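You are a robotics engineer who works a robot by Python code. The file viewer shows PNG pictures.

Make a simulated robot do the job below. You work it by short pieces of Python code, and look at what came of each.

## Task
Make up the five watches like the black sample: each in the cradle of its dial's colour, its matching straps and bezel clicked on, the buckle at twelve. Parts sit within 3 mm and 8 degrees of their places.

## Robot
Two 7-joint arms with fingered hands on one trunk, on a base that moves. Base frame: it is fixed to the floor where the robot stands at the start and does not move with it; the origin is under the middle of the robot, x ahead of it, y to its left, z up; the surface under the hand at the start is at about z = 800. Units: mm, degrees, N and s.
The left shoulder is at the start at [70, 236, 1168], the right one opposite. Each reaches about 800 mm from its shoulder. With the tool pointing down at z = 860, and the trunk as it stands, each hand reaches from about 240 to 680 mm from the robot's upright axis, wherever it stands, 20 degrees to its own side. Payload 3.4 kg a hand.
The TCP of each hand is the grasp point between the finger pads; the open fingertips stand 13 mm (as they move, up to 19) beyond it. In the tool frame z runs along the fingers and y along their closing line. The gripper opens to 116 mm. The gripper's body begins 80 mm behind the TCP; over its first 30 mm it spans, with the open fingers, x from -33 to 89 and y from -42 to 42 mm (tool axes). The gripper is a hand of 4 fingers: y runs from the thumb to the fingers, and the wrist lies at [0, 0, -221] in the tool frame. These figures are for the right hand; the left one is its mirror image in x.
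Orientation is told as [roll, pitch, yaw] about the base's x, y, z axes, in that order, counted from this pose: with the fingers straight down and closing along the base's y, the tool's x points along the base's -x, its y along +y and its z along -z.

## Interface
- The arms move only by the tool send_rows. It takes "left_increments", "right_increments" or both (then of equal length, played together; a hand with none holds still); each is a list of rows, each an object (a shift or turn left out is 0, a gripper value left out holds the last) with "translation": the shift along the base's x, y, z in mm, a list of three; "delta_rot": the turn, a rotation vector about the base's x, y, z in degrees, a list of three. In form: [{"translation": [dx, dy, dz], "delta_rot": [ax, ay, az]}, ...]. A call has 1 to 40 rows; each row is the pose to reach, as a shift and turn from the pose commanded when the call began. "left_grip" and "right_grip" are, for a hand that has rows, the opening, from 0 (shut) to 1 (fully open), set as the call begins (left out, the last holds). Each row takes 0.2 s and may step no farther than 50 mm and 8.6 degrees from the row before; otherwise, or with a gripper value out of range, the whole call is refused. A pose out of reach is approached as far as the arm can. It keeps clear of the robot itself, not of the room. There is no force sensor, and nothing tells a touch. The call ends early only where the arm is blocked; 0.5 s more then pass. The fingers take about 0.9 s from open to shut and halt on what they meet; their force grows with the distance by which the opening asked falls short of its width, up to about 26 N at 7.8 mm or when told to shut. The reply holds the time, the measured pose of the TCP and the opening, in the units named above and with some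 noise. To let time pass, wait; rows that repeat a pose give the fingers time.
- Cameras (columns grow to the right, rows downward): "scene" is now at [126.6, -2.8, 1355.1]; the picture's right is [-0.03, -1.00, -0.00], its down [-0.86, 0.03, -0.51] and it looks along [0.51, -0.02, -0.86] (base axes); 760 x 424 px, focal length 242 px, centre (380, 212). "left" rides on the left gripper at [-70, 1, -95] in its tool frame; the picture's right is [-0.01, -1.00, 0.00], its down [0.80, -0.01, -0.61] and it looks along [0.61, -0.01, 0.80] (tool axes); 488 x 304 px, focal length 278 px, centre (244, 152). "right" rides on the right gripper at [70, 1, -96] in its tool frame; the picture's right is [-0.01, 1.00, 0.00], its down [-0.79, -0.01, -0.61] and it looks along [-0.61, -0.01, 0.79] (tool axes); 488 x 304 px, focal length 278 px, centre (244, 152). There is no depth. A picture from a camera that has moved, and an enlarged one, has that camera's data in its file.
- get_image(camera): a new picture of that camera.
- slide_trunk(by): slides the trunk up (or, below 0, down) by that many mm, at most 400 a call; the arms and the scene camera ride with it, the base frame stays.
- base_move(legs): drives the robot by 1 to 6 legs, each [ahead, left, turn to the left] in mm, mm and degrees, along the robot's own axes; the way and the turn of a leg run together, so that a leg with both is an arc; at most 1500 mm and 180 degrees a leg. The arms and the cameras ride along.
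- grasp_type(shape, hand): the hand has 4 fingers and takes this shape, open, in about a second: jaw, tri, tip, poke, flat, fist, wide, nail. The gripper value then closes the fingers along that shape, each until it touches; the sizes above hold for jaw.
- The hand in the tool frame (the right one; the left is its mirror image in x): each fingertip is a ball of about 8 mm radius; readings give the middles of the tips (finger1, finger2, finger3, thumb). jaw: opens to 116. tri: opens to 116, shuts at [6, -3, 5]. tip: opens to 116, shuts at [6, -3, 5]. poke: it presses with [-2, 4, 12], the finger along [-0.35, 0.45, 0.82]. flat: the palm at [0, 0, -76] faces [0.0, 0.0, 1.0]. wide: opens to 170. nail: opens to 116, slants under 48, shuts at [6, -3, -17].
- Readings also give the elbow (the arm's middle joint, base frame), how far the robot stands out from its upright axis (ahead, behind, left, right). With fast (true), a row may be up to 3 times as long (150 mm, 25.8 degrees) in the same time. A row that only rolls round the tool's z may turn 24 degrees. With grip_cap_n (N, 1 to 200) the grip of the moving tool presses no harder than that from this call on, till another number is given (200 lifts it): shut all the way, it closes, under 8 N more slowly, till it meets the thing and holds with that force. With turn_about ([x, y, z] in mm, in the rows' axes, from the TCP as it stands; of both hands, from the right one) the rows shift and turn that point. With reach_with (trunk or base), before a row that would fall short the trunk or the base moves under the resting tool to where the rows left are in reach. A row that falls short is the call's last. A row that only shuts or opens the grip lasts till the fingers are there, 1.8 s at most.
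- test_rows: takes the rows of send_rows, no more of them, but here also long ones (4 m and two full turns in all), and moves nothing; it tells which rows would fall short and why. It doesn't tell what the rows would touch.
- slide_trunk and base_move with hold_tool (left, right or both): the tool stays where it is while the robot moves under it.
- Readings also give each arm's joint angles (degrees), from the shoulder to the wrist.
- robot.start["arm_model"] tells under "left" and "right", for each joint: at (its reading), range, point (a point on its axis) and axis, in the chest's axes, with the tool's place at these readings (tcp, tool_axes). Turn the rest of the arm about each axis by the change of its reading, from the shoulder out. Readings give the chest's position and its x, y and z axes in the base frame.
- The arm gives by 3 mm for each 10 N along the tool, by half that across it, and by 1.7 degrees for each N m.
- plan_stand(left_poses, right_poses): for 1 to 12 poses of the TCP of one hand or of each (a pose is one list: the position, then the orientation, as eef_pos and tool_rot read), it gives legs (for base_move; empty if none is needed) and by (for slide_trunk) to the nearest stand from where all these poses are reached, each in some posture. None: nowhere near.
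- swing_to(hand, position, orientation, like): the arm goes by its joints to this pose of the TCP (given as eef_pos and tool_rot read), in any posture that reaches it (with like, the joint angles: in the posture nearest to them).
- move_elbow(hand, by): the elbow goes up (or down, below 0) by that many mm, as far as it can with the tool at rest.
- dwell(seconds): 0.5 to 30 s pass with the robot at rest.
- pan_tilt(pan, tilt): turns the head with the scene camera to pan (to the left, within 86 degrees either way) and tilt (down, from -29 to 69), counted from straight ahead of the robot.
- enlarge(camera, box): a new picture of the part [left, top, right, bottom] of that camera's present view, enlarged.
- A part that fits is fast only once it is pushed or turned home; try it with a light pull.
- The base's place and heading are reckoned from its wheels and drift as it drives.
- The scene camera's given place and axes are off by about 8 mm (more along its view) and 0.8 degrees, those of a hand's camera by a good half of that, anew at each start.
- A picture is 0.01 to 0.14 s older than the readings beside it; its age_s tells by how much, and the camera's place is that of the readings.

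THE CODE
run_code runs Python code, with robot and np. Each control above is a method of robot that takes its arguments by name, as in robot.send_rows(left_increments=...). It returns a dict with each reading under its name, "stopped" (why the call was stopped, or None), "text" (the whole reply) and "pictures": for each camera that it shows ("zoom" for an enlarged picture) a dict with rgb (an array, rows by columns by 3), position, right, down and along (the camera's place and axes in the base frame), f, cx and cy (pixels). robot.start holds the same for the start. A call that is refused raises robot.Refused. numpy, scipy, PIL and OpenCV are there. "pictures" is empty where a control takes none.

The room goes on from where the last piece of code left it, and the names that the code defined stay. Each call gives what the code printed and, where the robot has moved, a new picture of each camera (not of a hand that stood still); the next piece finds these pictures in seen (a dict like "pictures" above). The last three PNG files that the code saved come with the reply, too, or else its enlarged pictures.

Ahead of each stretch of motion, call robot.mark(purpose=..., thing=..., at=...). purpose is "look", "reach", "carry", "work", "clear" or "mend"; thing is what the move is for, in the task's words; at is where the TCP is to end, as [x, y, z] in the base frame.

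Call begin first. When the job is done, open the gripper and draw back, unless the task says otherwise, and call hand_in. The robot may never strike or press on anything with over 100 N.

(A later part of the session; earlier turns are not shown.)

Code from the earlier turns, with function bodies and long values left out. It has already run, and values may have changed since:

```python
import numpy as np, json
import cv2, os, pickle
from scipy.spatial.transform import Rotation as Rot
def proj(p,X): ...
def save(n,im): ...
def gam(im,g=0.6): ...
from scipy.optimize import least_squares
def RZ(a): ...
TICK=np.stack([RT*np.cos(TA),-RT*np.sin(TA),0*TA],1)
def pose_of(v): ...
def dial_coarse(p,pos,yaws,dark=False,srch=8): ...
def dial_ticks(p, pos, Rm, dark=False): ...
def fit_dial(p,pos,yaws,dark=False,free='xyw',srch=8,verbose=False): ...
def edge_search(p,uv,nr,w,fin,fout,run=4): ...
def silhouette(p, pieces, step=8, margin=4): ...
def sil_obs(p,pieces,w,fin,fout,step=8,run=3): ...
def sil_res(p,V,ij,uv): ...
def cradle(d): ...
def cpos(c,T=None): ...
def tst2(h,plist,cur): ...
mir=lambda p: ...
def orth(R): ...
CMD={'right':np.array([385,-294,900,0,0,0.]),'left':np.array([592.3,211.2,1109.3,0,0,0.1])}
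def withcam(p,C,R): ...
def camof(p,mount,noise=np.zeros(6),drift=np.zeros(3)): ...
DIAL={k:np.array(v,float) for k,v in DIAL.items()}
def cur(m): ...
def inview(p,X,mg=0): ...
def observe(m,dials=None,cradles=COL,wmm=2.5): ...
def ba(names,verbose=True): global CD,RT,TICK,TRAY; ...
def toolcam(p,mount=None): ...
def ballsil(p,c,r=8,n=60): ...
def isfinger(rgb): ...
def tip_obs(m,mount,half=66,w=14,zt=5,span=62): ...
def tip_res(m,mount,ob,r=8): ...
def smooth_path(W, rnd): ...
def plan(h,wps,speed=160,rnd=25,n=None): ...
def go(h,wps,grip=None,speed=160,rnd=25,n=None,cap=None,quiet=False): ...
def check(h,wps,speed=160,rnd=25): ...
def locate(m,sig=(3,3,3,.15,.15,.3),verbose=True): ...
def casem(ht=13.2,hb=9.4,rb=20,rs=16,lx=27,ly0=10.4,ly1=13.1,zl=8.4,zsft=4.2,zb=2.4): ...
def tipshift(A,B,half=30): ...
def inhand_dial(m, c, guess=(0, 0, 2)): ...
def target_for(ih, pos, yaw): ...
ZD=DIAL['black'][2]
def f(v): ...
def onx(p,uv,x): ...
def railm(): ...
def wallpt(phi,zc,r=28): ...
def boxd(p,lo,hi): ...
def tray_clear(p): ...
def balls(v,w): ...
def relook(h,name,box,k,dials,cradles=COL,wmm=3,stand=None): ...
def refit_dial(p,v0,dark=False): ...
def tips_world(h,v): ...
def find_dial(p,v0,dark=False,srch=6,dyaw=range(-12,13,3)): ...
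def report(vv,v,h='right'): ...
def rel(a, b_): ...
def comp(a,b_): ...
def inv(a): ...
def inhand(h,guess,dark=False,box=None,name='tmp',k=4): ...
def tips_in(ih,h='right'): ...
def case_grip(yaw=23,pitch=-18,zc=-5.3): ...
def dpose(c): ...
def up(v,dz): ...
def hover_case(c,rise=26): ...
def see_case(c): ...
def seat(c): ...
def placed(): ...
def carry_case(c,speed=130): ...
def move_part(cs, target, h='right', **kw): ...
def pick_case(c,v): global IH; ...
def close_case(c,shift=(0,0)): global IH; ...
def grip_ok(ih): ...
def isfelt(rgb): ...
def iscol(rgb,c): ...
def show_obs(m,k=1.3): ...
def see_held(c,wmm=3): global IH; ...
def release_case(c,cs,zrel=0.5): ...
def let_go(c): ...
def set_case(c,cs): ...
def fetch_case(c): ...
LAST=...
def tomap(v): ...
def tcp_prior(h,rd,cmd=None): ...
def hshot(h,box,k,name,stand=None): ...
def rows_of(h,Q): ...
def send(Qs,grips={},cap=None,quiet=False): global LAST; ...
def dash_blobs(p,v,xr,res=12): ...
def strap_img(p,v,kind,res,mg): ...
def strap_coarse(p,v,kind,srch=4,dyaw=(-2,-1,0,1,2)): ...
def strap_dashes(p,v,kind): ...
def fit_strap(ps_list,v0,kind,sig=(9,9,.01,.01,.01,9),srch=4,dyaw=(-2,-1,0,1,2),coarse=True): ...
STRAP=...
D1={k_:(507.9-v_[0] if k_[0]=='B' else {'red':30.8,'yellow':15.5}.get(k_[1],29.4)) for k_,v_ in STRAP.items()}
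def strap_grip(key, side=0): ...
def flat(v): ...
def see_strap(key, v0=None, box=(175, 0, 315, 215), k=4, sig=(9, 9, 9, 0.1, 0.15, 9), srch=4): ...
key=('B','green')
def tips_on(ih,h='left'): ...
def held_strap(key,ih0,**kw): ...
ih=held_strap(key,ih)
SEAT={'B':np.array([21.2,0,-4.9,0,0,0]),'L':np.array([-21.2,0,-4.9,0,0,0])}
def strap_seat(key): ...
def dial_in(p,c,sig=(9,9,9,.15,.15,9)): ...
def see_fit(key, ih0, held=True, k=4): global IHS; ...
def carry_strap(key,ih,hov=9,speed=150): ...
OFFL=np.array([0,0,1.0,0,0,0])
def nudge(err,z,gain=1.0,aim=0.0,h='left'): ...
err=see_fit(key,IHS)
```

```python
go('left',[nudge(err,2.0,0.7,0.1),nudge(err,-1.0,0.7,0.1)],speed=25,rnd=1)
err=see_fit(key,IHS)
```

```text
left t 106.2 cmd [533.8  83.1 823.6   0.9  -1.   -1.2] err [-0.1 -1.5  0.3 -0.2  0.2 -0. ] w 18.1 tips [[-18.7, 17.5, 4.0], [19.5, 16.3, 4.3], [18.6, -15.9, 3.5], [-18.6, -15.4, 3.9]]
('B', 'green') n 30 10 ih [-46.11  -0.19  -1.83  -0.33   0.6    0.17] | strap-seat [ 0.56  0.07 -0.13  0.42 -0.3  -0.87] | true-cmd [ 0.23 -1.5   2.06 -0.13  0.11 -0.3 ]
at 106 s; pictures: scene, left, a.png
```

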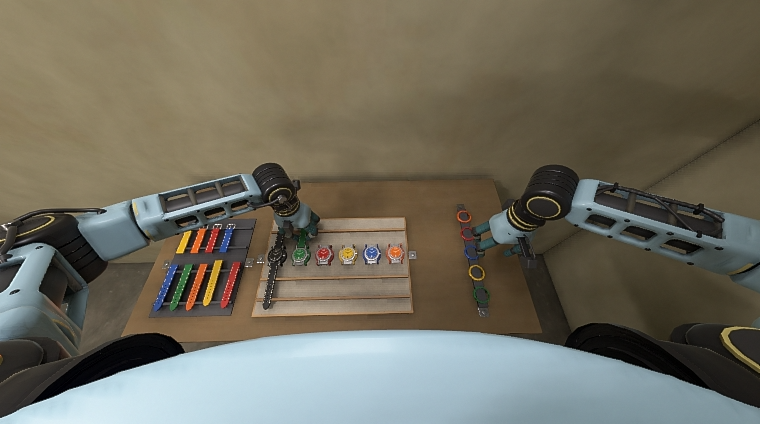

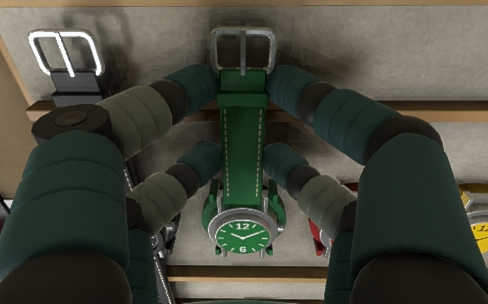

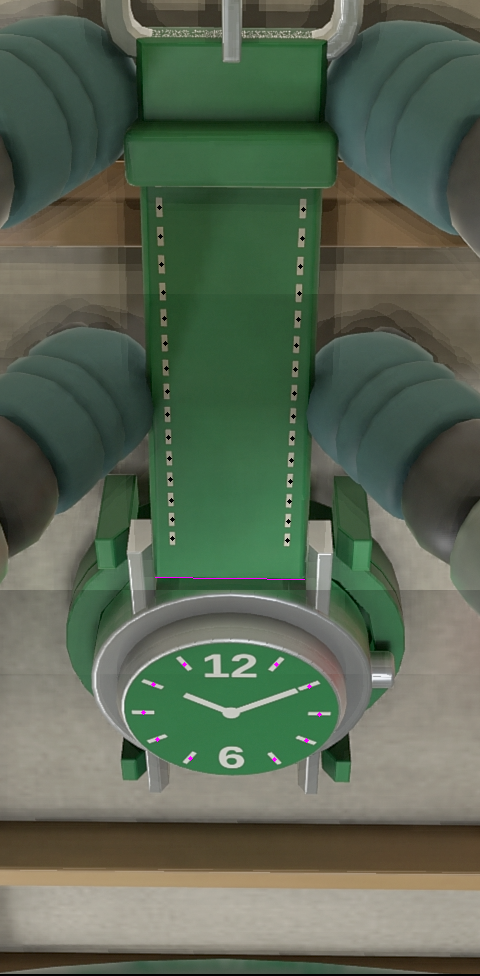

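```python
def press_pose(key,zb,d=10,pitch=8):
    # TCP pose with the pressing pair's ball centres zb over the strap's top, d from its end
    sg=1 if key[0]=='B' else -1;Rg=Rot.from_euler('y',-sg*pitch,degrees=True).as_matrix()
    return comp(strap_seat(key),np.r_[np.array([sg*d,0,zb])-Rg@[-sg*19,0,-5],0,-sg*pitch,0])
go('left',[CMD['left']],grip=25,n=1)
err=see_fit(key,IHS)
OFF=np.array([0,-1.3,1.5,0,0,0])
Pp=press_pose(key,8)
robot.mark(purpose='work',thing='green buckle strap, press home',at=[float(x) for x in Pp[:3]])
go('left',[up(CMD['left'],11),up(Pp-OFF,4)],speed=70,rnd=6)
go('left',[CMD['left']],grip=0,n=1,cap=10)
ihp=rel(CMD['left']+OFF,strap_seat(key))
err=see_fit(key,ihp)
save('b.png',gam(hshot('left',[130,20,360,304],3,'x')['rgb'],0.7))
```

```text
left t 107.2 cmd [533.8  83.1 823.6   0.9  -1.   -1.2] err [-0.  -1.5  0.3 -0.2  0.2 -0. ] w 24.1 tips [[-19.0, 20.4, 4.9], [18.6, 19.5, 5.0], [20.0, -20.3, 4.8], [-18.2, -20.2, 4.6]]
('B', 'green') n 30 10 ih [-46.19  -0.67  -1.74  -0.57   0.97   0.79] | strap-seat [ 0.55 -0.32 -0.35  0.2   0.06 -0.07] | true-cmd [ 0.32 -1.27  1.76 -0.1   0.11 -0.12]
left t 108.8 cmd [515.5  83.6 841.3  -0.   -8.   -0.4] err [ 1.3 -1.  -0.3  0.1  0.4 -0.1] w 24.3 tips [[-19.0, 20.4, 4.9], [19.0, 20.9, 4.4], [20.0, -20.3, 4.8], [-18.2, -20.2, 4.6]]
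left t 110.5 cmd [515.5  83.6 841.3  -0.   -8.   -0.4] err [ 1.1 -1.1  0.1  0.1  0.4 -0.1] w 0.0 tips [[-18.3, 6.5, 5.4], [18.7, 5.8, 3.7], [18.9, -5.0, 4.0], [-19.5, -3.7, 3.8]]
('B', 'green') n 9 10 ih [-33.13  -0.11 -15.32   0.28   7.05  -0.06] | strap-seat [-2.58 -0.17 -0.47  0.42 -0.75 -0.26] | true-cmd [ 0.04 -1.52  1.11  0.13  0.2  -0.21]
at 110 s; pictures: scene, left, a.png, b.png
```

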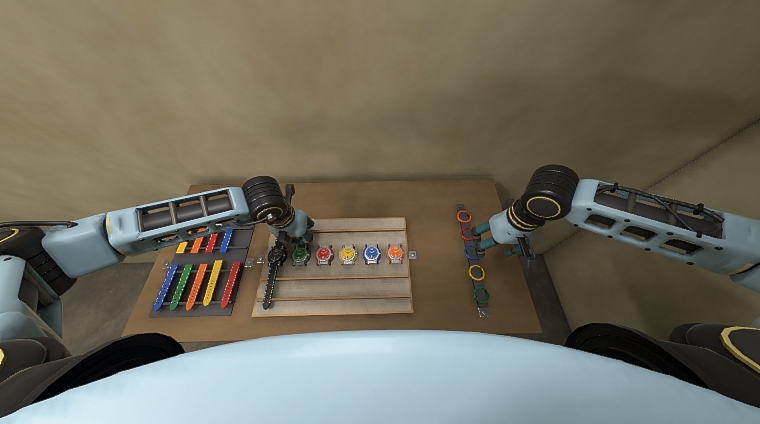

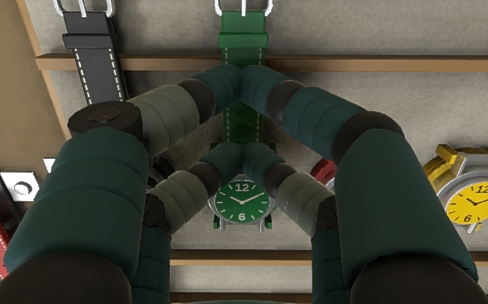

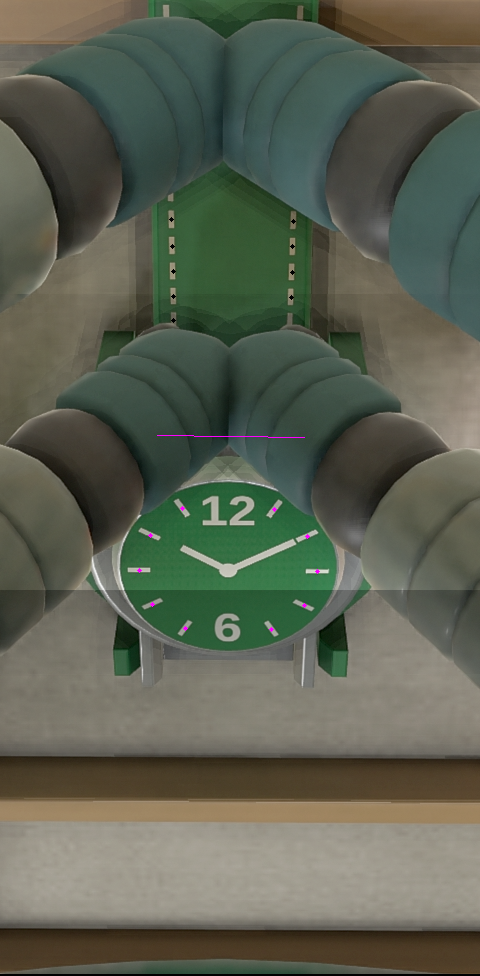

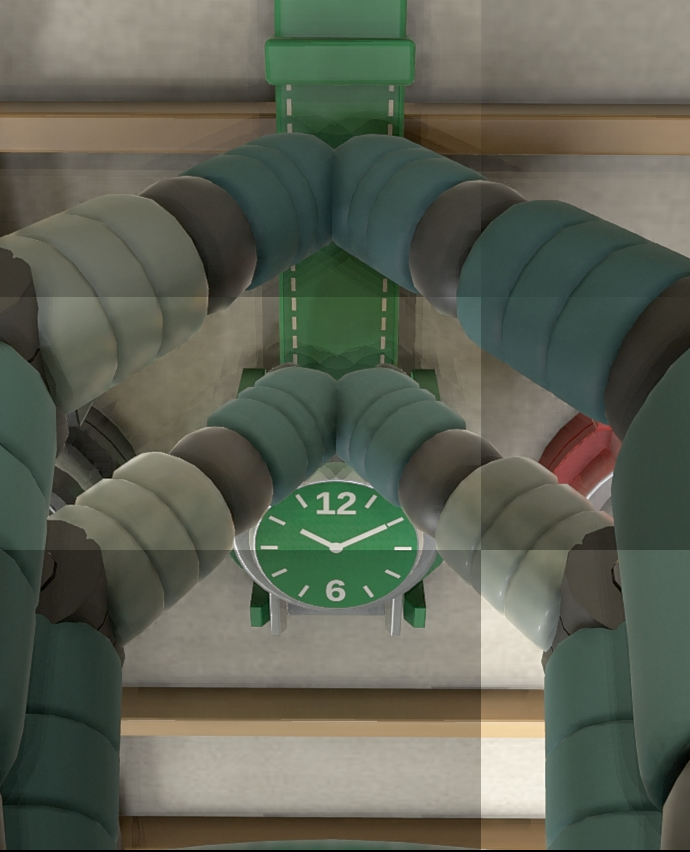

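```python
def see_press(key):
    m=hshot('left',[185,20,305,260] if key[0]=='B' else [180,0,310,240],4,'F',1);p=cur(m);d,nd=dial_in(p,key[1],sig=(9,9,9,3,3,9))
    save('a.png',gam(m['rgb'],0.75))
    if d is None: print('no dial');return
    S=comp(d,SEAT[key[0]]+[0.3*(1 if key[0]=='B' else -1),0,0,0,0,0])
    v_,obs,e=fit_strap(p,S,key[0],sig=(1,1,1,1,1,1),srch=1,dyaw=(0,))
    d0,_=dial_in(p,key[1]);tv=comp(dpose(key[1]),rel(d0,m['tcp']))
    print('case tilt',d[3:5].round(2),'true-cmd',(tv-CMD['left']).round(2),'strap-seat',None if v_ is None else rel(comp(d0,SEAT[key[0]]),v_).round(2),len(obs[0][0]))
    print('tips over seat',tips_on(rel(tv,strap_seat(key))))
    return tv
go('left',[up(CMD['left'],-8)],speed=25)
tv=see_press(key)
```

```text
left t 111.6 cmd [515.5  83.6 833.3  -0.   -8.   -0.4] err [ 0.6 -1.5  5.4  0.2  0.7 -0.4] w 0.0 tips [[-18.3, 6.5, 5.4], [18.7, 5.8, 3.7], [18.9, -5.0, 4.0], [-19.5, -3.7, 3.8]]
case tilt [-0.34  0.98] true-cmd [-1.25 -0.86  6.24  0.21 -0.04  0.09] strap-seat [-0.48  0.   -0.89  0.01 -0.73  0.16] 11
tips over seat [(45.7, 7.0, 13.6), (8.9, 6.2, 10.1), (8.7, -4.6, 9.7), (46.7, -3.2, 15.3)]
at 112 s; pictures: scene, a.png
```

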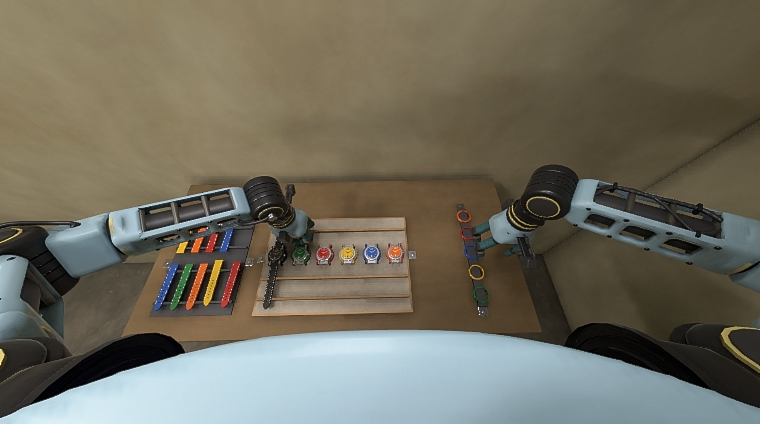

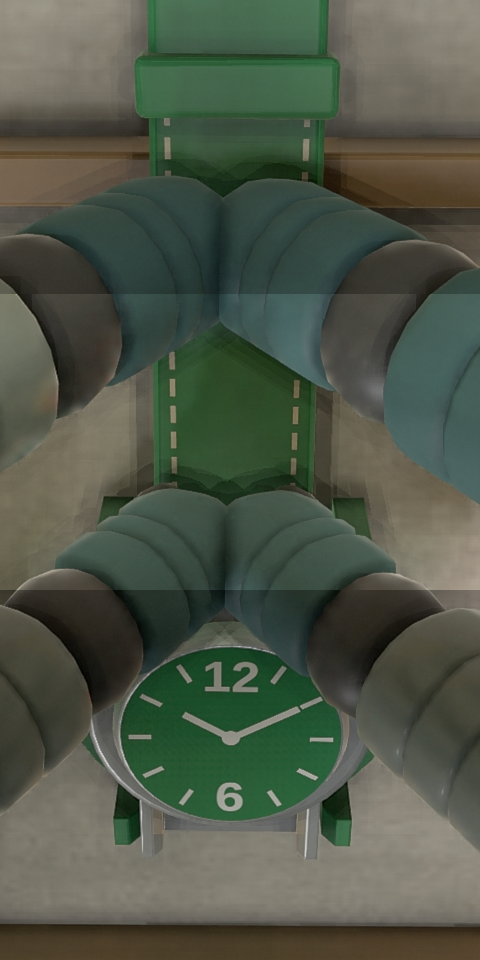

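```python
Tg=comp(strap_seat(key),[45.5,0,2.7,0,0,0]);OFF=np.array([0,-1.3,1.5,0,0,0])
robot.mark(purpose='work',thing='green buckle strap, light pull test',at=[float(x) for x in Tg[:3]])
go('left',[up(CMD['left'],10)],speed=60)
go('left',[up(Tg-OFF,13),Tg-OFF],grip=25,speed=50,rnd=5)
err=see_fit(key,rel(Tg,strap_seat(key)))
```

```text
left t 112.7 cmd [515.5  83.6 843.3  -0.   -8.   -0.4] err [ 0.8 -0.9 -0.2  0.2  0.4 -0.3] w 0.0 tips [[-18.3, 6.5, 5.4], [18.7, 5.8, 3.7], [18.9, -5.0, 4.0], [-19.5, -3.7, 3.8]]
left t 114.7 cmd [532.9  83.5 824.4   0.    0.   -0.4] err [-0.7 -0.6  0.4  0.2  0.2 -0.2] w 23.1 tips [[-19.0, 20.0, 5.0], [19.5, 20.2, 5.3], [18.9, -19.9, 4.9], [-19.0, -19.9, 5.4]]
('B', 'green') n 30 10 ih [-44.83  -0.42  -3.23  -0.09   0.04   0.02] | strap-seat [-0.26 -0.03 -0.31  0.06  0.06  0.08] | true-cmd [-0.92 -0.87  1.71  0.15  0.02  0.06]
at 115 s; pictures: scene, left, a.png
```

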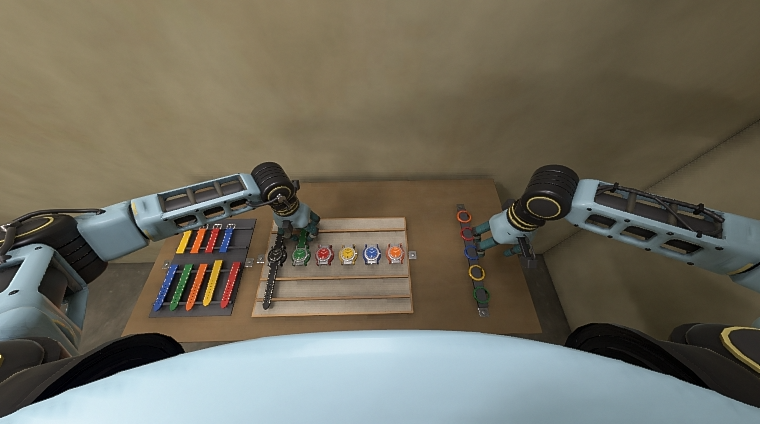

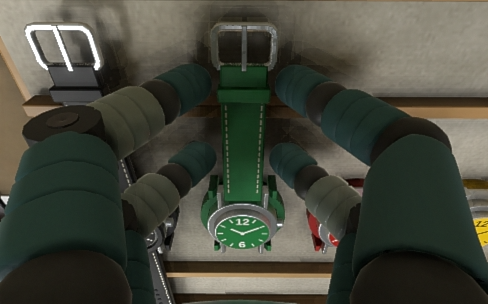

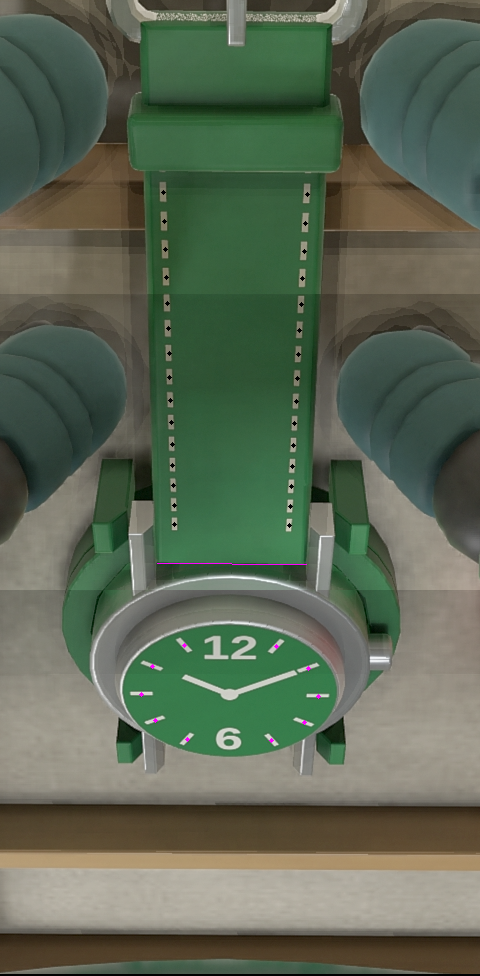

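```python
go('left',[CMD['left']],grip=9,n=1,cap=4)
def case_and_strap(key,ih0):
    m=hshot('left',[185,60,305,304] if key[0]=='B' else [180,0,310,270],4,'F',1);p=cur(m)
    v_,obs,e=fit_strap(p,comp(m['tcp'],ih0),key[0],sig=(9,9,9,3,5,9),srch=2);d,nd=dial_in(p,key[1],sig=(9,9,9,9,9,9))
    save('a.png',gam(m['rgb'],0.75))
    print('dial',(d-dpose(key[1])).round(2),'strap',(v_-strap_seat(key)).round(2),'strap in case',rel(comp(d,SEAT[key[0]]),v_).round(2),'dial in hand',rel(m['tcp'],d).round(2))
case_and_strap(key,IHS)
go('left',[up(CMD['left'],4)],speed=20)
case_and_strap(key,IHS)
```

```text
left t 115.5 cmd [532.9  83.5 824.4   0.    0.   -0.4] err [-0.7 -0.3  0.2  0.2  0.1 -0.2] w 15.6 tips [[-19.3, 17.2, 4.9], [18.7, 15.6, 5.0], [18.4, -15.8, 3.7], [-19.0, -15.9, 4.5]]
dial [ 0.66  0.25 -0.97 -0.32  0.14  0.97] strap [ 0.49  0.55 -1.24 -0.19  0.08  1.01] strap in case [-0.16 -0.03 -0.21  0.12 -0.06  0.03] dial in hand [-65.66  -0.96   2.57  -0.42   0.09   1.05]
left t 116.5 cmd [532.9  83.5 828.4   0.    0.   -0.4] err [ 0.7 -1.8  0.7  0.2  0.1 -0.2] w 16.3 tips [[-19.3, 17.2, 4.9], [18.7, 15.6, 5.0], [18.4, -15.8, 3.7], [-19.0, -15.9, 4.5]]
dial [ 1.25 -0.49  2.63 -0.47 -0.58  0.9 ] strap [ 1.16 -0.23  2.69 -0.3  -0.58  0.93] strap in case [-0.14 -0.03 -0.16  0.17 -0.    0.03] dial in hand [-65.77  -0.95   1.93  -0.57  -0.63   0.98]
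at 116 s; pictures: scene, left, a.png
```

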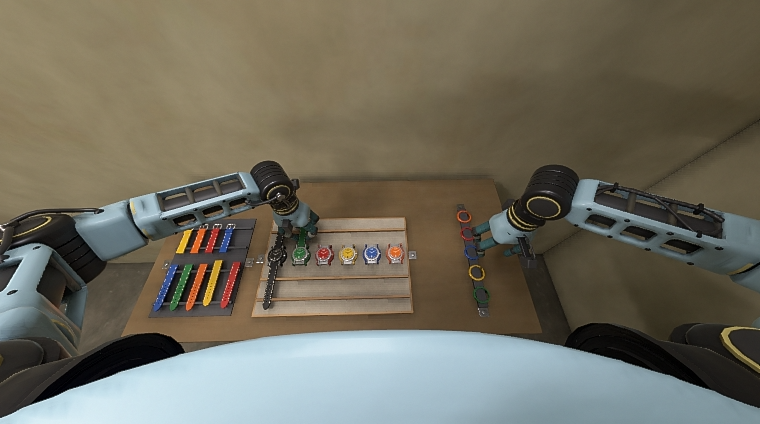

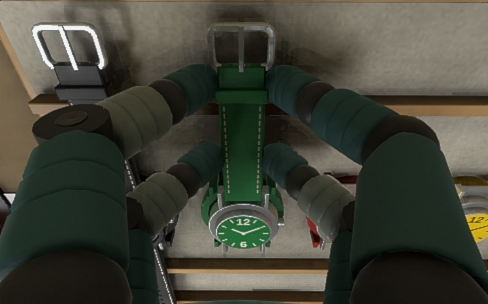

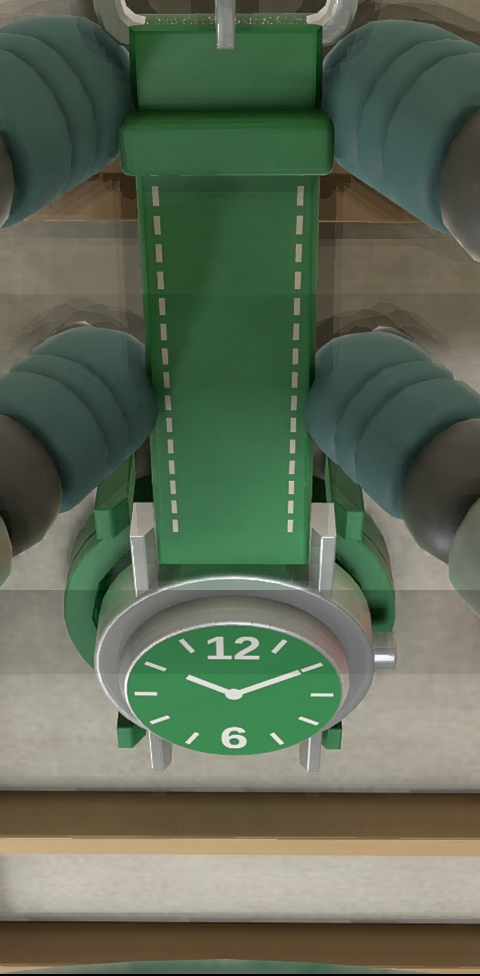

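```python
def case_vs_cradle(c,box=(0,120,488,304),k=3):
    m,v=relook('left','W',list(box),k,[x for x in placed() if x!=c],wmm=3)
    d=find_dial(cur(m),dpose(c),c=='yellow',5,[0]);print('case - seat',(d-seat(c)).round(2));save('a.png',show_obs(m,1.2));return d
d=case_vs_cradle('green');e=d-seat('green')
if np.hypot(*e[:2])<2:
    go('left',[CMD['left']+np.r_[-e[:2]*0.7,-0.5,0,0,0],CMD['left']+np.r_[-e[:2]*0.7,-4.3,0,0,0]],n=3,rnd=0.5)
    robot.mark(purpose='clear',thing='green buckle strap',at=[float(x) for x in CMD['left'][:3]+[0,0,25]])
    go('left',[CMD['left']],grip=25,n=1)
    d=case_vs_cradle('green')
```

```text
({}, {'green': 21, 'red': 16, 'yellow': 8})
W true tcp [533.3   82.   829.66   0.02   0.01  -0.5 ] minus cmd [ 0.41 -1.5   1.26  0.02  0.01 -0.1 ] med res 0.22
case - seat [ 1.2  -0.75  3.48 -0.56 -0.62  0.62]
left t 117.3 cmd [532.1  84.  824.1   0.    0.   -0.4] err [ 0.9 -0.7  1.   0.2  0.1 -0.2] w 16.4 tips [[-19.3, 17.2, 4.9], [18.7, 15.6, 5.0], [18.4, -15.8, 3.7], [-19.0, -15.9, 4.5]]
left t 118.3 cmd [532.1  84.  824.1   0.    0.   -0.4] err [ 0.9 -0.6  1.   0.2  0.1 -0.2] w 24.2 tips [[-18.0, 21.0, 5.2], [19.6, 20.0, 4.9], [18.6, -19.9, 4.9], [-19.7, -21.0, 5.0]]
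({}, {'green': 22, 'red': 19, 'yellow': 8})
W true tcp [532.22  83.49 825.52   0.01   0.09  -0.39] minus cmd [ 0.17 -0.53  1.42  0.01  0.09  0.01] med res 0.31
case - seat [ 0.12  0.31 -0.14 -0.2   0.29  0.59]
at 118 s; pictures: scene, left, a.png
```

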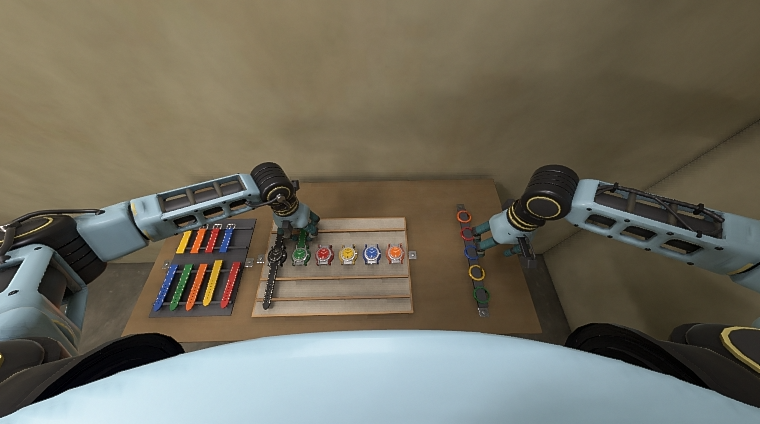

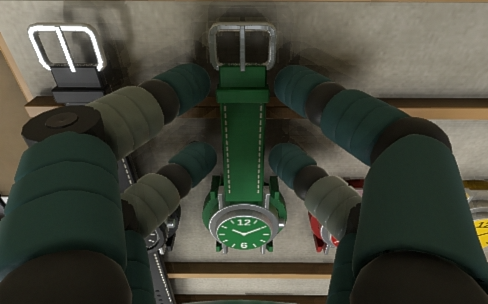

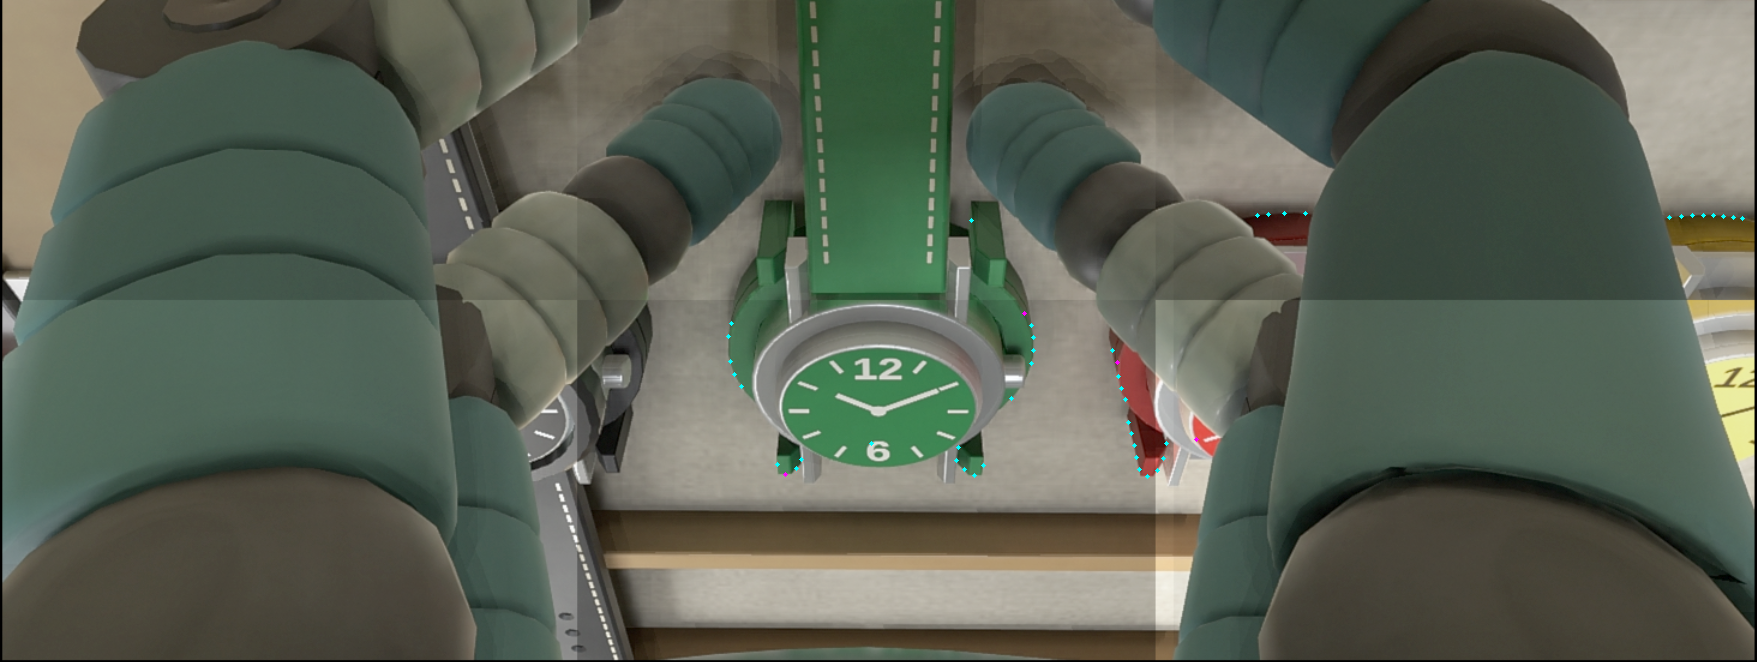

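```python
DIAL['green']=np.r_[d[:2],ZD,d[5]]
OFFL=np.array([-0.6,-1.5,1.7,0,0,0])
NAME={'B':'buckle strap','L':'long strap'}
def reach_strap(key,tight=True,rise=22):
    T=comp(flat(STRAP[key]),strap_grip(key,-1.4 if tight else 0));c0=CMD['left'].copy()
    wp=[np.r_[c0[:2],max(c0[2]+3,850),c0[3:]],np.r_[(T-OFFL)[:2],858,T[3:]],up(T-OFFL,14)]
    tx=check('left',wp+[T],speed=180,rnd=16)
    if not tx.startswith('every row'): print(tx);return
    robot.mark(purpose='reach',thing=key[1]+' '+NAME[key[0]],at=[float(x) for x in T[:3]])
    go('left',wp,grip=24.3,speed=180,rnd=16)
    return see_strap(key,box=(175,0,315,230))
def descend_strap(key,ih,tight=True):
    # ih: the strap as seen from the hand; aim by it
    s0=-1.4 if tight else 0;s1=(-3.4 if key[0]=='B' else -2.5) if tight else 0
    v=CMD['left'].copy();Sv=comp(np.r_[v[:3],0,0,v[5]],ih);Sv[3:5]=0;Sv[2]=comp(v,ih)[2]
    a=comp(Sv,strap_grip(key,s0));b_=comp(Sv,strap_grip(key,s1))
    if abs(a[5]-v[5])<0.5: a[5]=b_[5]=v[5]
    go('left',[up(a,9),up(a,3.5),b_],speed=40,rnd=1.5)
    ih=see_strap(key,comp(tcp_prior('left',LAST,CMD['left']),inv(strap_grip(key,s1/2))),box=(175,0,315,230),srch=3)
    if ih is not None: print(tips_on(ih))
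    return ih
key=('B','blue')
ih=reach_strap(key)
ih=descend_strap(key,ih)
save('b.png',gam(hshot('left',[60,0,360,230],4,'x')['rgb'],0.7))
```

```text
left t 121.4 cmd [527.5 296.9 831.6   0.    0.   -0.2] err [ 0.1 -1.1 -1.7 -0.1  0.   0.1] w 24.0 tips [[-18.6, 20.4, 5.2], [19.6, 20.0, 4.9], [18.6, -19.9, 4.9], [-19.7, -21.0, 5.0]]
('B', 'blue') n 30 res 0.06 in hand [-44.77   1.43 -15.07   0.08  -0.    -0.11]
left t 122.7 cmd [527.1 294.9 819.1   0.    0.   -0.2] err [ 0.1 -1.1 -1.2 -0.1  0.   0.1] w 24.1 tips [[-18.6, 20.4, 5.2], [19.6, 20.0, 4.9], [18.6, -19.9, 4.9], [-19.7, -21.0, 5.0]]
('B', 'blue') n 30 res 0.05 in hand [-45.29   2.98  -3.81   0.05   0.07  -1.51]
[(63.4, 19.1, -1.3), (25.2, 17.7, -1.1), (27.3, -22.2, -1.0), (65.6, -22.3, -1.1)]
at 123 s; pictures: scene, left, a.png, b.png
```

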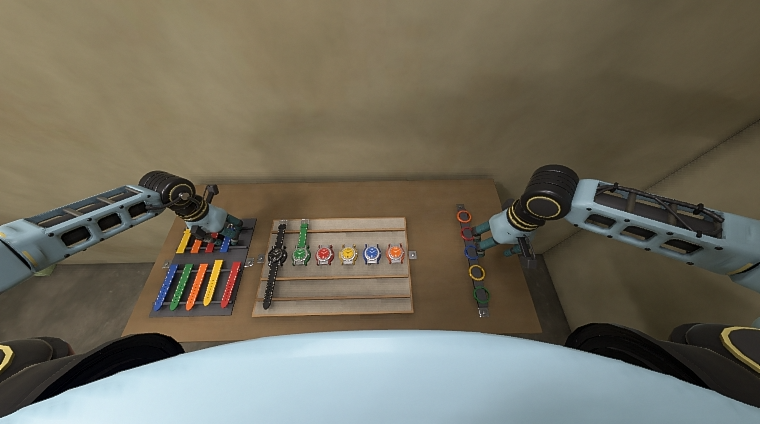

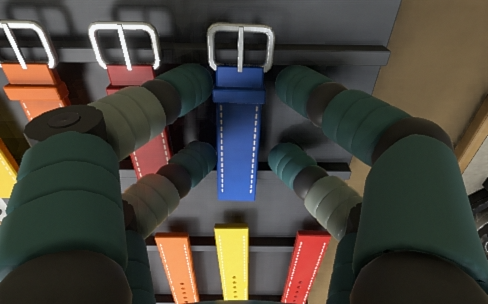

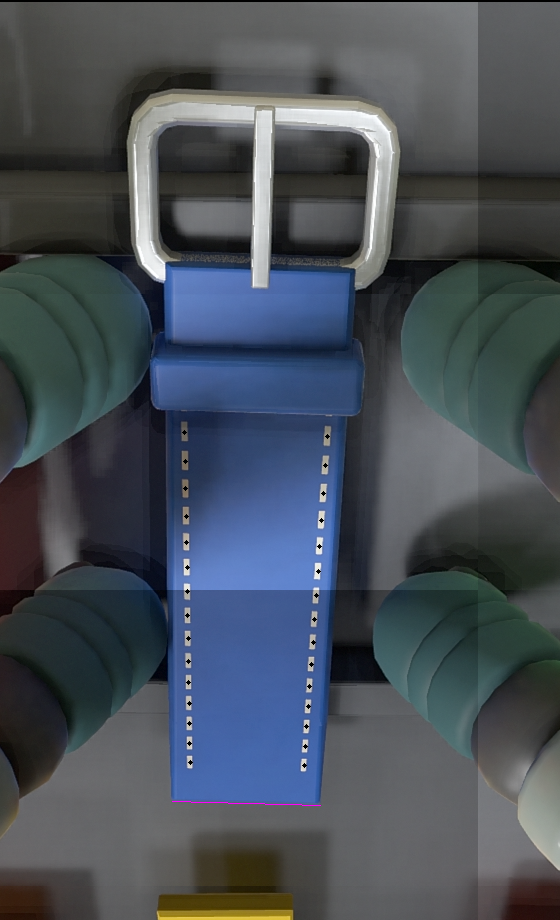

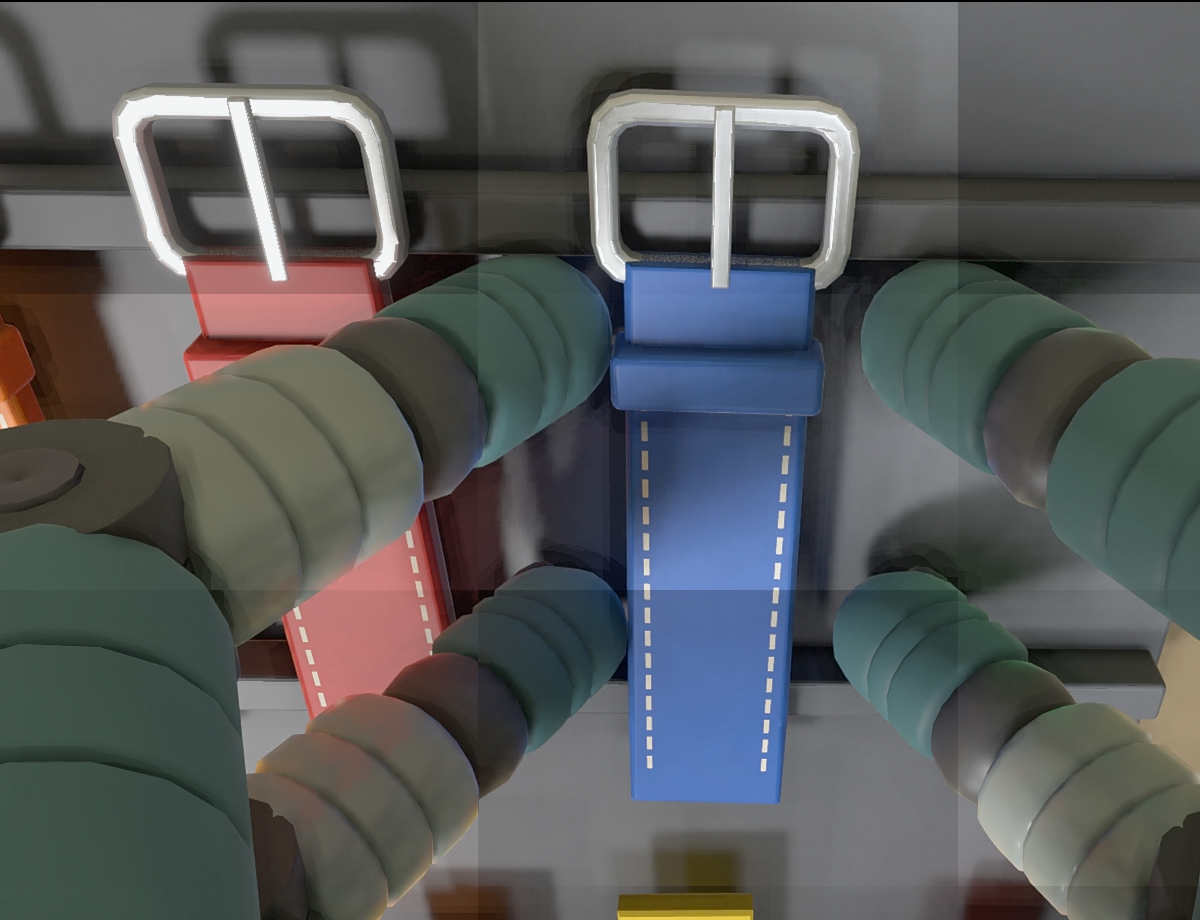

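```python
def grip_strap(key,ih):
    z=np.mean([t[2] for t in tips_on(ih)]);z=-5-ih[2]
    if z>-1.9: go('left',[up(CMD['left'],-2.6-z)],n=1)
    go('left',[CMD['left']],grip=9,n=1,cap=4)
    g=inv(strap_grip(key));ih=held_strap(key,np.r_[ih[0],0,g[2],0,0,0],box=(175,0,315,230))
    if ih is None: return None
    tp=tips_on(ih);print(tp)
    ok=np.mean([abs(t[1]) for t in tp])<17.9 and np.mean([t[2] for t in tp])<-1.0 and abs(ih[5])<2.5
    if not ok: print('grip doubtful');return None
    return ih
def carry_strap(key,ih,hov=9,speed=160):
    S=strap_seat(key);c0=comp(CMD['left'],ih)
    cw=[np.r_[c0[:2],846,c0[3:]],np.r_[S[:2],853,S[3:]],up(S,hov)]
    wp=[comp(x,inv(ih)) for x in cw];wp[-1]=wp[-1]-OFFL;wp[-2][:2]=wp[-1][:2]
    tx=check('left',wp,speed=speed,rnd=14)
    if not tx.startswith('every row'): print(tx);return
    robot.mark(purpose='carry',thing='%s %s to the %s watch'%(key[1],NAME[key[0]],key[1]),at=[float(x) for x in comp(S,inv(ih))[:3]])
    go('left',wp,speed=speed,rnd=14)
    return see_fit(key,ih)
ih=grip_strap(key,ih)
if ih is not None: err=carry_strap(key,ih)
```

```text
left t 123.4 cmd [527.1 294.9 817.7   0.    0.   -0.2] err [ 1.  -2.   0.2 -0.1  0.   0.1] w 24.5 tips [[-18.6, 20.4, 5.2], [19.6, 20.0, 4.9], [18.6, -19.9, 4.9], [-19.7, -21.0, 5.0]]
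left t 124.3 cmd [527.1 294.9 817.7   0.    0.   -0.2] err [ 0.7 -0.5 -0.6  0.  -0.1  0.1] w 16.8 tips [[-18.6, 16.0, 4.5], [19.6, 16.0, 4.9], [19.1, -16.1, 3.5], [-18.3, -16.0, 4.2]]
('B', 'blue') n 30 res 0.04 in hand [-45.34  -0.57  -2.59  -0.58  -0.04   0.82]
[(64.2, 15.7, -1.8), (26.0, 16.2, -2.2), (26.0, -15.9, -1.1), (63.4, -16.3, -1.8)]
left t 129.3 cmd [ 532.7 -108.9  833.     0.6    0.1   -1.4] err [ 0.7 -1.7  0.7  0.  -0.2 -0.1] w 17.1 tips [[-19.0, 17.0, 4.2], [19.6, 16.0, 4.9], [19.1, -16.1, 3.5], [-18.3, -16.0, 4.2]]
('B', 'blue') n 30 10 ih [-45.36  -0.6   -2.42   0.1   -0.26   0.94] | strap-seat [ 0.3   0.02  9.04  0.74 -0.39  0.13] | true-cmd [-0.28 -1.44  1.71  0.07 -0.17  0.01]
at 129 s; pictures: scene, left, a.png
```

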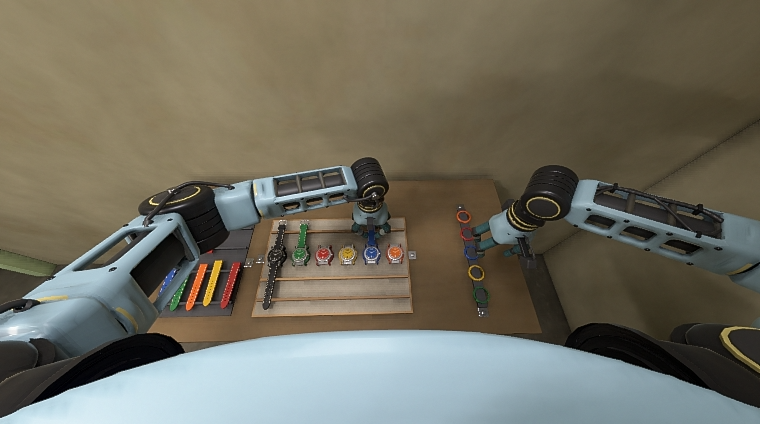

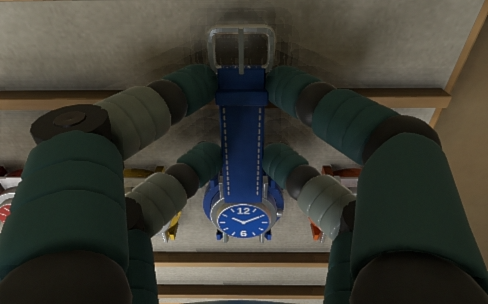

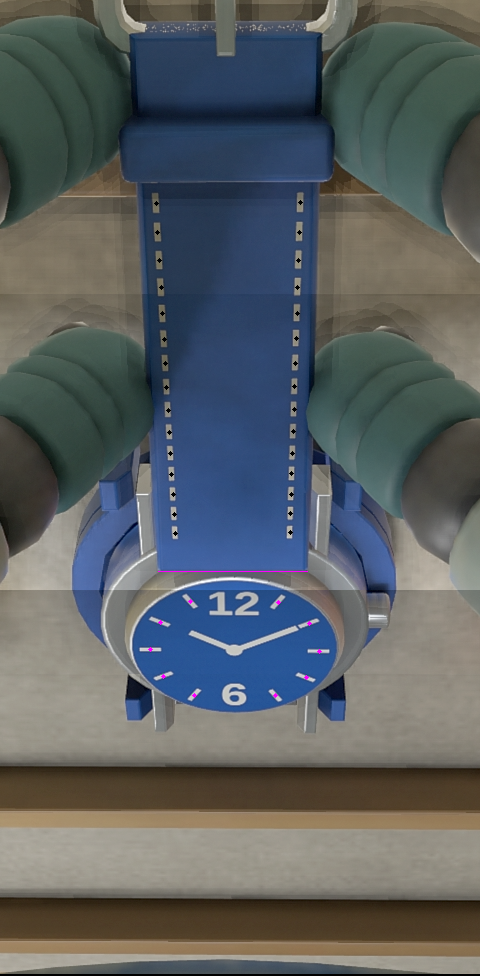

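```python
def seat_strap(key,err):
    sg=1 if key[0]=='B' else -1;aim=0.35*sg;b=-0.25*sg*0
    if abs(err[1])>0.7 or abs(err[0]-aim)>0.7:
        go('left',[nudge(err,7,0.8,aim),nudge(err,4.2,0.8,aim)],speed=30,rnd=1.5)
        err=see_fit(key,IHS)
        if err is None or abs(err[1])>1.4 or abs(err[0]-aim)>1.4: print('not lined up');return None
    go('left',[nudge(err,min(4.0,err[2]-1),0.7,aim),nudge(err,-1.2,0.7,aim)],speed=30,rnd=1)
    err=see_fit(key,IHS)
    if err is None or err[2]>0.8 or abs(err[1])>0.8 or not -0.9<err[0]*sg<1.5: print('not seated');return None
    return err
def press_strap(key,over=5.5):
    sg=1 if key[0]=='B' else -1
    go('left',[CMD['left']],grip=24.3,n=1)
    pre=see_fit(key,IHS)
    tv=comp(strap_seat(key),comp(pre,inv(IHS)));off=np.r_[(tv-CMD['left'])[:2]*0.5+OFFL[:2]*0.5,1.3,0,0,0]
    Pp=press_pose(key,10)-off
    robot.mark(purpose='work',thing='%s %s, press home'%(key[1],NAME[key[0]]),at=[float(x) for x in Pp[:3]])
    go('left',[up(CMD['left'],13),up(Pp,4)],speed=80,rnd=7)
    Q=np.array([up(Pp,z) for z in(4,4,3.5,1.5,-1,-3.5,-over,-over)]);send({'left':Q},{'left':0},cap=10)
    see_press(key)
    robot.mark(purpose='clear',thing='%s %s'%(key[1],NAME[key[0]]),at=[float(x) for x in Pp[:3]+[0,0,15]])
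    go('left',[up(Pp,5)],n=2)
    Hv=comp(strap_seat(key),[sg*(40 if sg>0 else 34),0,21,0,0,0])
    go('left',[Hv-off],grip=24.3,speed=90)
    post=see_fit(key,rel(Hv,strap_seat(key)));return post
err=seat_strap(key,err)
if err is not None: post=press_strap(key)
```

```text
left t 130.5 cmd [ 532.7 -109.   822.8    0.6    0.1   -1.4] err [ 1.2 -2.3  0.6  0.  -0.2 -0.1] w 17.9 tips [[-19.1, 18.2, 4.9], [19.3, 16.3, 4.0], [19.1, -16.1, 3.5], [-18.3, -16.0, 4.2]]
('B', 'blue') n 30 10 ih [-45.32  -0.5   -1.78  -0.29   0.35   1.  ] | strap-seat [ 0.24 -0.31 -0.21  0.35  0.22 -0.32] | true-cmd [-0.43 -2.26  2.06  0.06 -0.17 -0.5 ]
left t 131.5 cmd [ 532.7 -109.   822.8    0.6    0.1   -1.4] err [ 1.2 -1.9  0.4  0.  -0.2 -0.1] w 24.8 tips [[-19.0, 21.0, 5.3], [18.3, 20.4, 4.0], [18.9, -19.4, 4.2], [-18.4, -20.1, 3.3]]
('B', 'blue') n 30 10 ih [-45.39  -0.33  -1.56  -0.46   0.31   0.72] | strap-seat [ 0.13  0.14 -0.39  0.19  0.16 -0.67] | true-cmd [-0.47 -2.03  1.67  0.08 -0.19 -0.58]
left t 133.1 cmd [ 515.4 -108.4  843.5    0.    -8.    -0.6] err [ 0.9 -3.1  0.   0.2  0.1  0. ] w 25.2 tips [[-19.0, 21.0, 5.3], [18.3, 20.4, 4.0], [18.6, -19.1, 5.0], [-18.4, -20.1, 3.3]]
left t 135.9 cmd [ 515.4 -108.4  834.     0.    -8.    -0.6] err [ 0.4 -1.9  3.8  0.2  0.3  0. ] w 0.2 tips [[-19.1, 4.4, 4.6], [19.2, 4.8, 3.5], [18.7, -5.1, 4.1], [-18.4, -6.7, 2.9]]
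case tilt [-0.37  0.73] true-cmd [-1.37 -1.99  5.23  0.22 -0.11 -0.54] strap-seat [-0.29  0.01 -0.58  0.01 -0.18 -0.5 ] 10
tips over seat [(46.9, 4.0, 14.2), (8.8, 4.8, 9.9), (9.3, -5.1, 9.3), (45.9, -7.1, 15.7)]
left t 136.8 cmd [ 515.4 -108.4  844.5    0.    -8.    -0.6] err [-0.7 -1.5  0.   0.1 -0.   0. ] w 0.2 tips [[-19.1, 4.4, 4.6], [19.4, 5.4, 4.4], [18.7, -5.1, 4.1], [-18.4, -6.7, 2.9]]
left t 138.0 cmd [ 527.3 -108.5  842.9    0.     0.    -0.6] err [-0.6 -1.  -0.1  0.1 -0.2 -0.1] w 24.4 tips [[-18.5, 19.6, 4.4], [19.9, 19.9, 4.8], [18.8, -19.9, 5.5], [-18.7, -19.4, 4.1]]
('B', 'blue') n 30 10 ih [-39.04  -0.09 -20.26  -0.17   0.33   0.13] | strap-seat [-0.23  0.01 -0.38 -0.01  0.14 -0.52] | true-cmd [-1.8  -2.15  0.31  0.15 -0.2  -0.65]
at 138 s; pictures: scene, left, a.png
```

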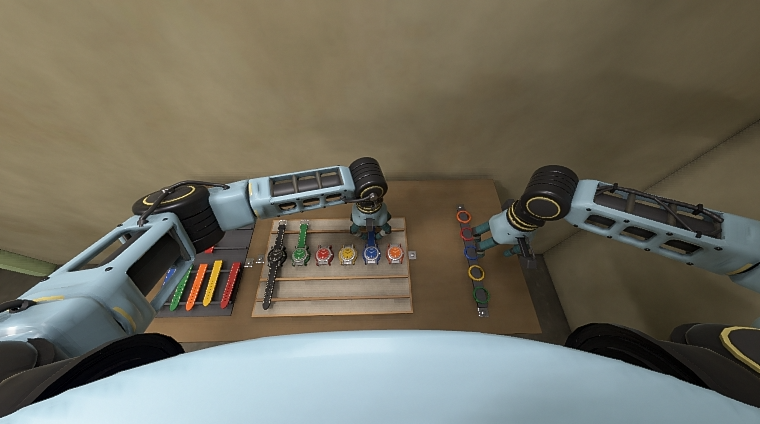

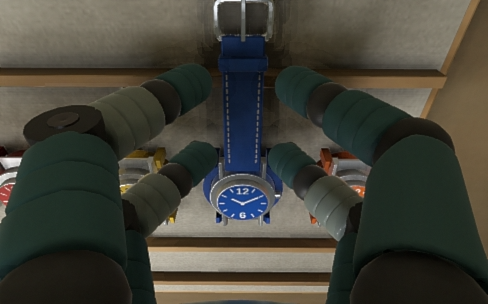

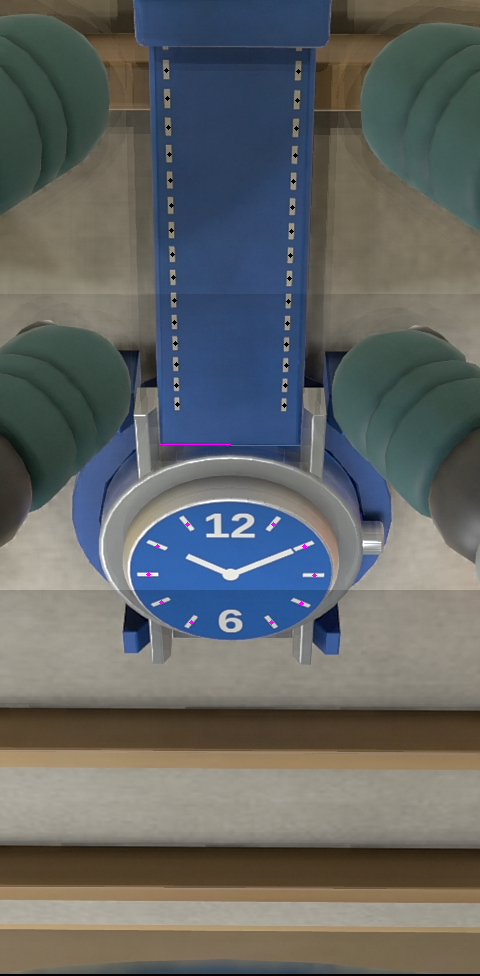

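```python
def pull_test(key,lift=2.6):
    sg=1 if key[0]=='B' else -1
    Tg=comp(strap_seat(key),[sg*(D1[key]+19.5),0,2.7,0,0,0]);off=np.array([-0.8,-2.0,1.7,0,0,0.5])
    robot.mark(purpose='work',thing='%s %s, light pull test'%(key[1],NAME[key[0]]),at=[float(x) for x in Tg[:3]])
    go('left',[up(Tg-off,10),Tg-off],speed=60,rnd=4)
    see_fit(key,rel(Tg,strap_seat(key)))
    go('left',[CMD['left']],grip=9,n=1,cap=4)
    case_and_strap(key,IHS)
    go('left',[up(CMD['left'],lift)],n=2)
    case_and_strap(key,IHS)
pull_test(key)
```

```text
left t 139.3 cmd [ 532.5 -108.3  824.2    0.     0.    -1.1] err [-1.2 -1.3  0.5  0.2 -0.2  0. ] w 24.4 tips [[-18.5, 19.6, 4.4], [19.9, 19.9, 4.8], [18.8, -19.9, 5.5], [-18.7, -19.4, 4.1]]
('B', 'blue') n 30 10 ih [-44.72  -0.69  -2.57  -0.1    0.19   0.61] | strap-seat [-0.24  0.01 -0.3   0.12  0.03 -0.55] | true-cmd [-1.24 -2.21  1.4   0.22 -0.16 -0.65]
left t 140.3 cmd [ 532.5 -108.3  824.2    0.     0.    -1.1] err [-1.3 -1.   0.3  0.2 -0.2  0. ] w 19.0 tips [[-19.2, 16.2, 3.8], [18.7, 15.4, 5.6], [18.8, -16.5, 3.4], [-18.6, -16.5, 3.0]]
dial [ 0.73  0.71 -0.32 -0.34 -0.13  0.5 ] strap [ 0.51  0.87 -0.52 -0.18 -0.21 -0.11] strap in case [-0.23  0.   -0.24  0.16 -0.07 -0.61] dial in hand [-65.52  -1.33   3.54  -0.44  -0.03   0.99]
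left t 141.2 cmd [ 532.5 -108.3  826.8    0.     0.    -1.1] err [-0.2 -1.4 -0.9  0.2 -0.3  0. ] w 19.1 tips [[-19.2, 16.2, 3.8], [18.7, 15.4, 5.6], [18.8, -16.5, 3.4], [-18.6, -16.5, 3.0]]
dial [ 1.12  0.63  0.81 -0.44 -0.85  0.43] strap [ 1.04  0.73  0.92 -0.27 -0.9  -0.19] strap in case [-0.15 -0.02 -0.2   0.16 -0.05 -0.62] dial in hand [-65.69  -1.22   2.73  -0.53  -0.69   0.92]
at 141 s; pictures: scene, left, a.png
```

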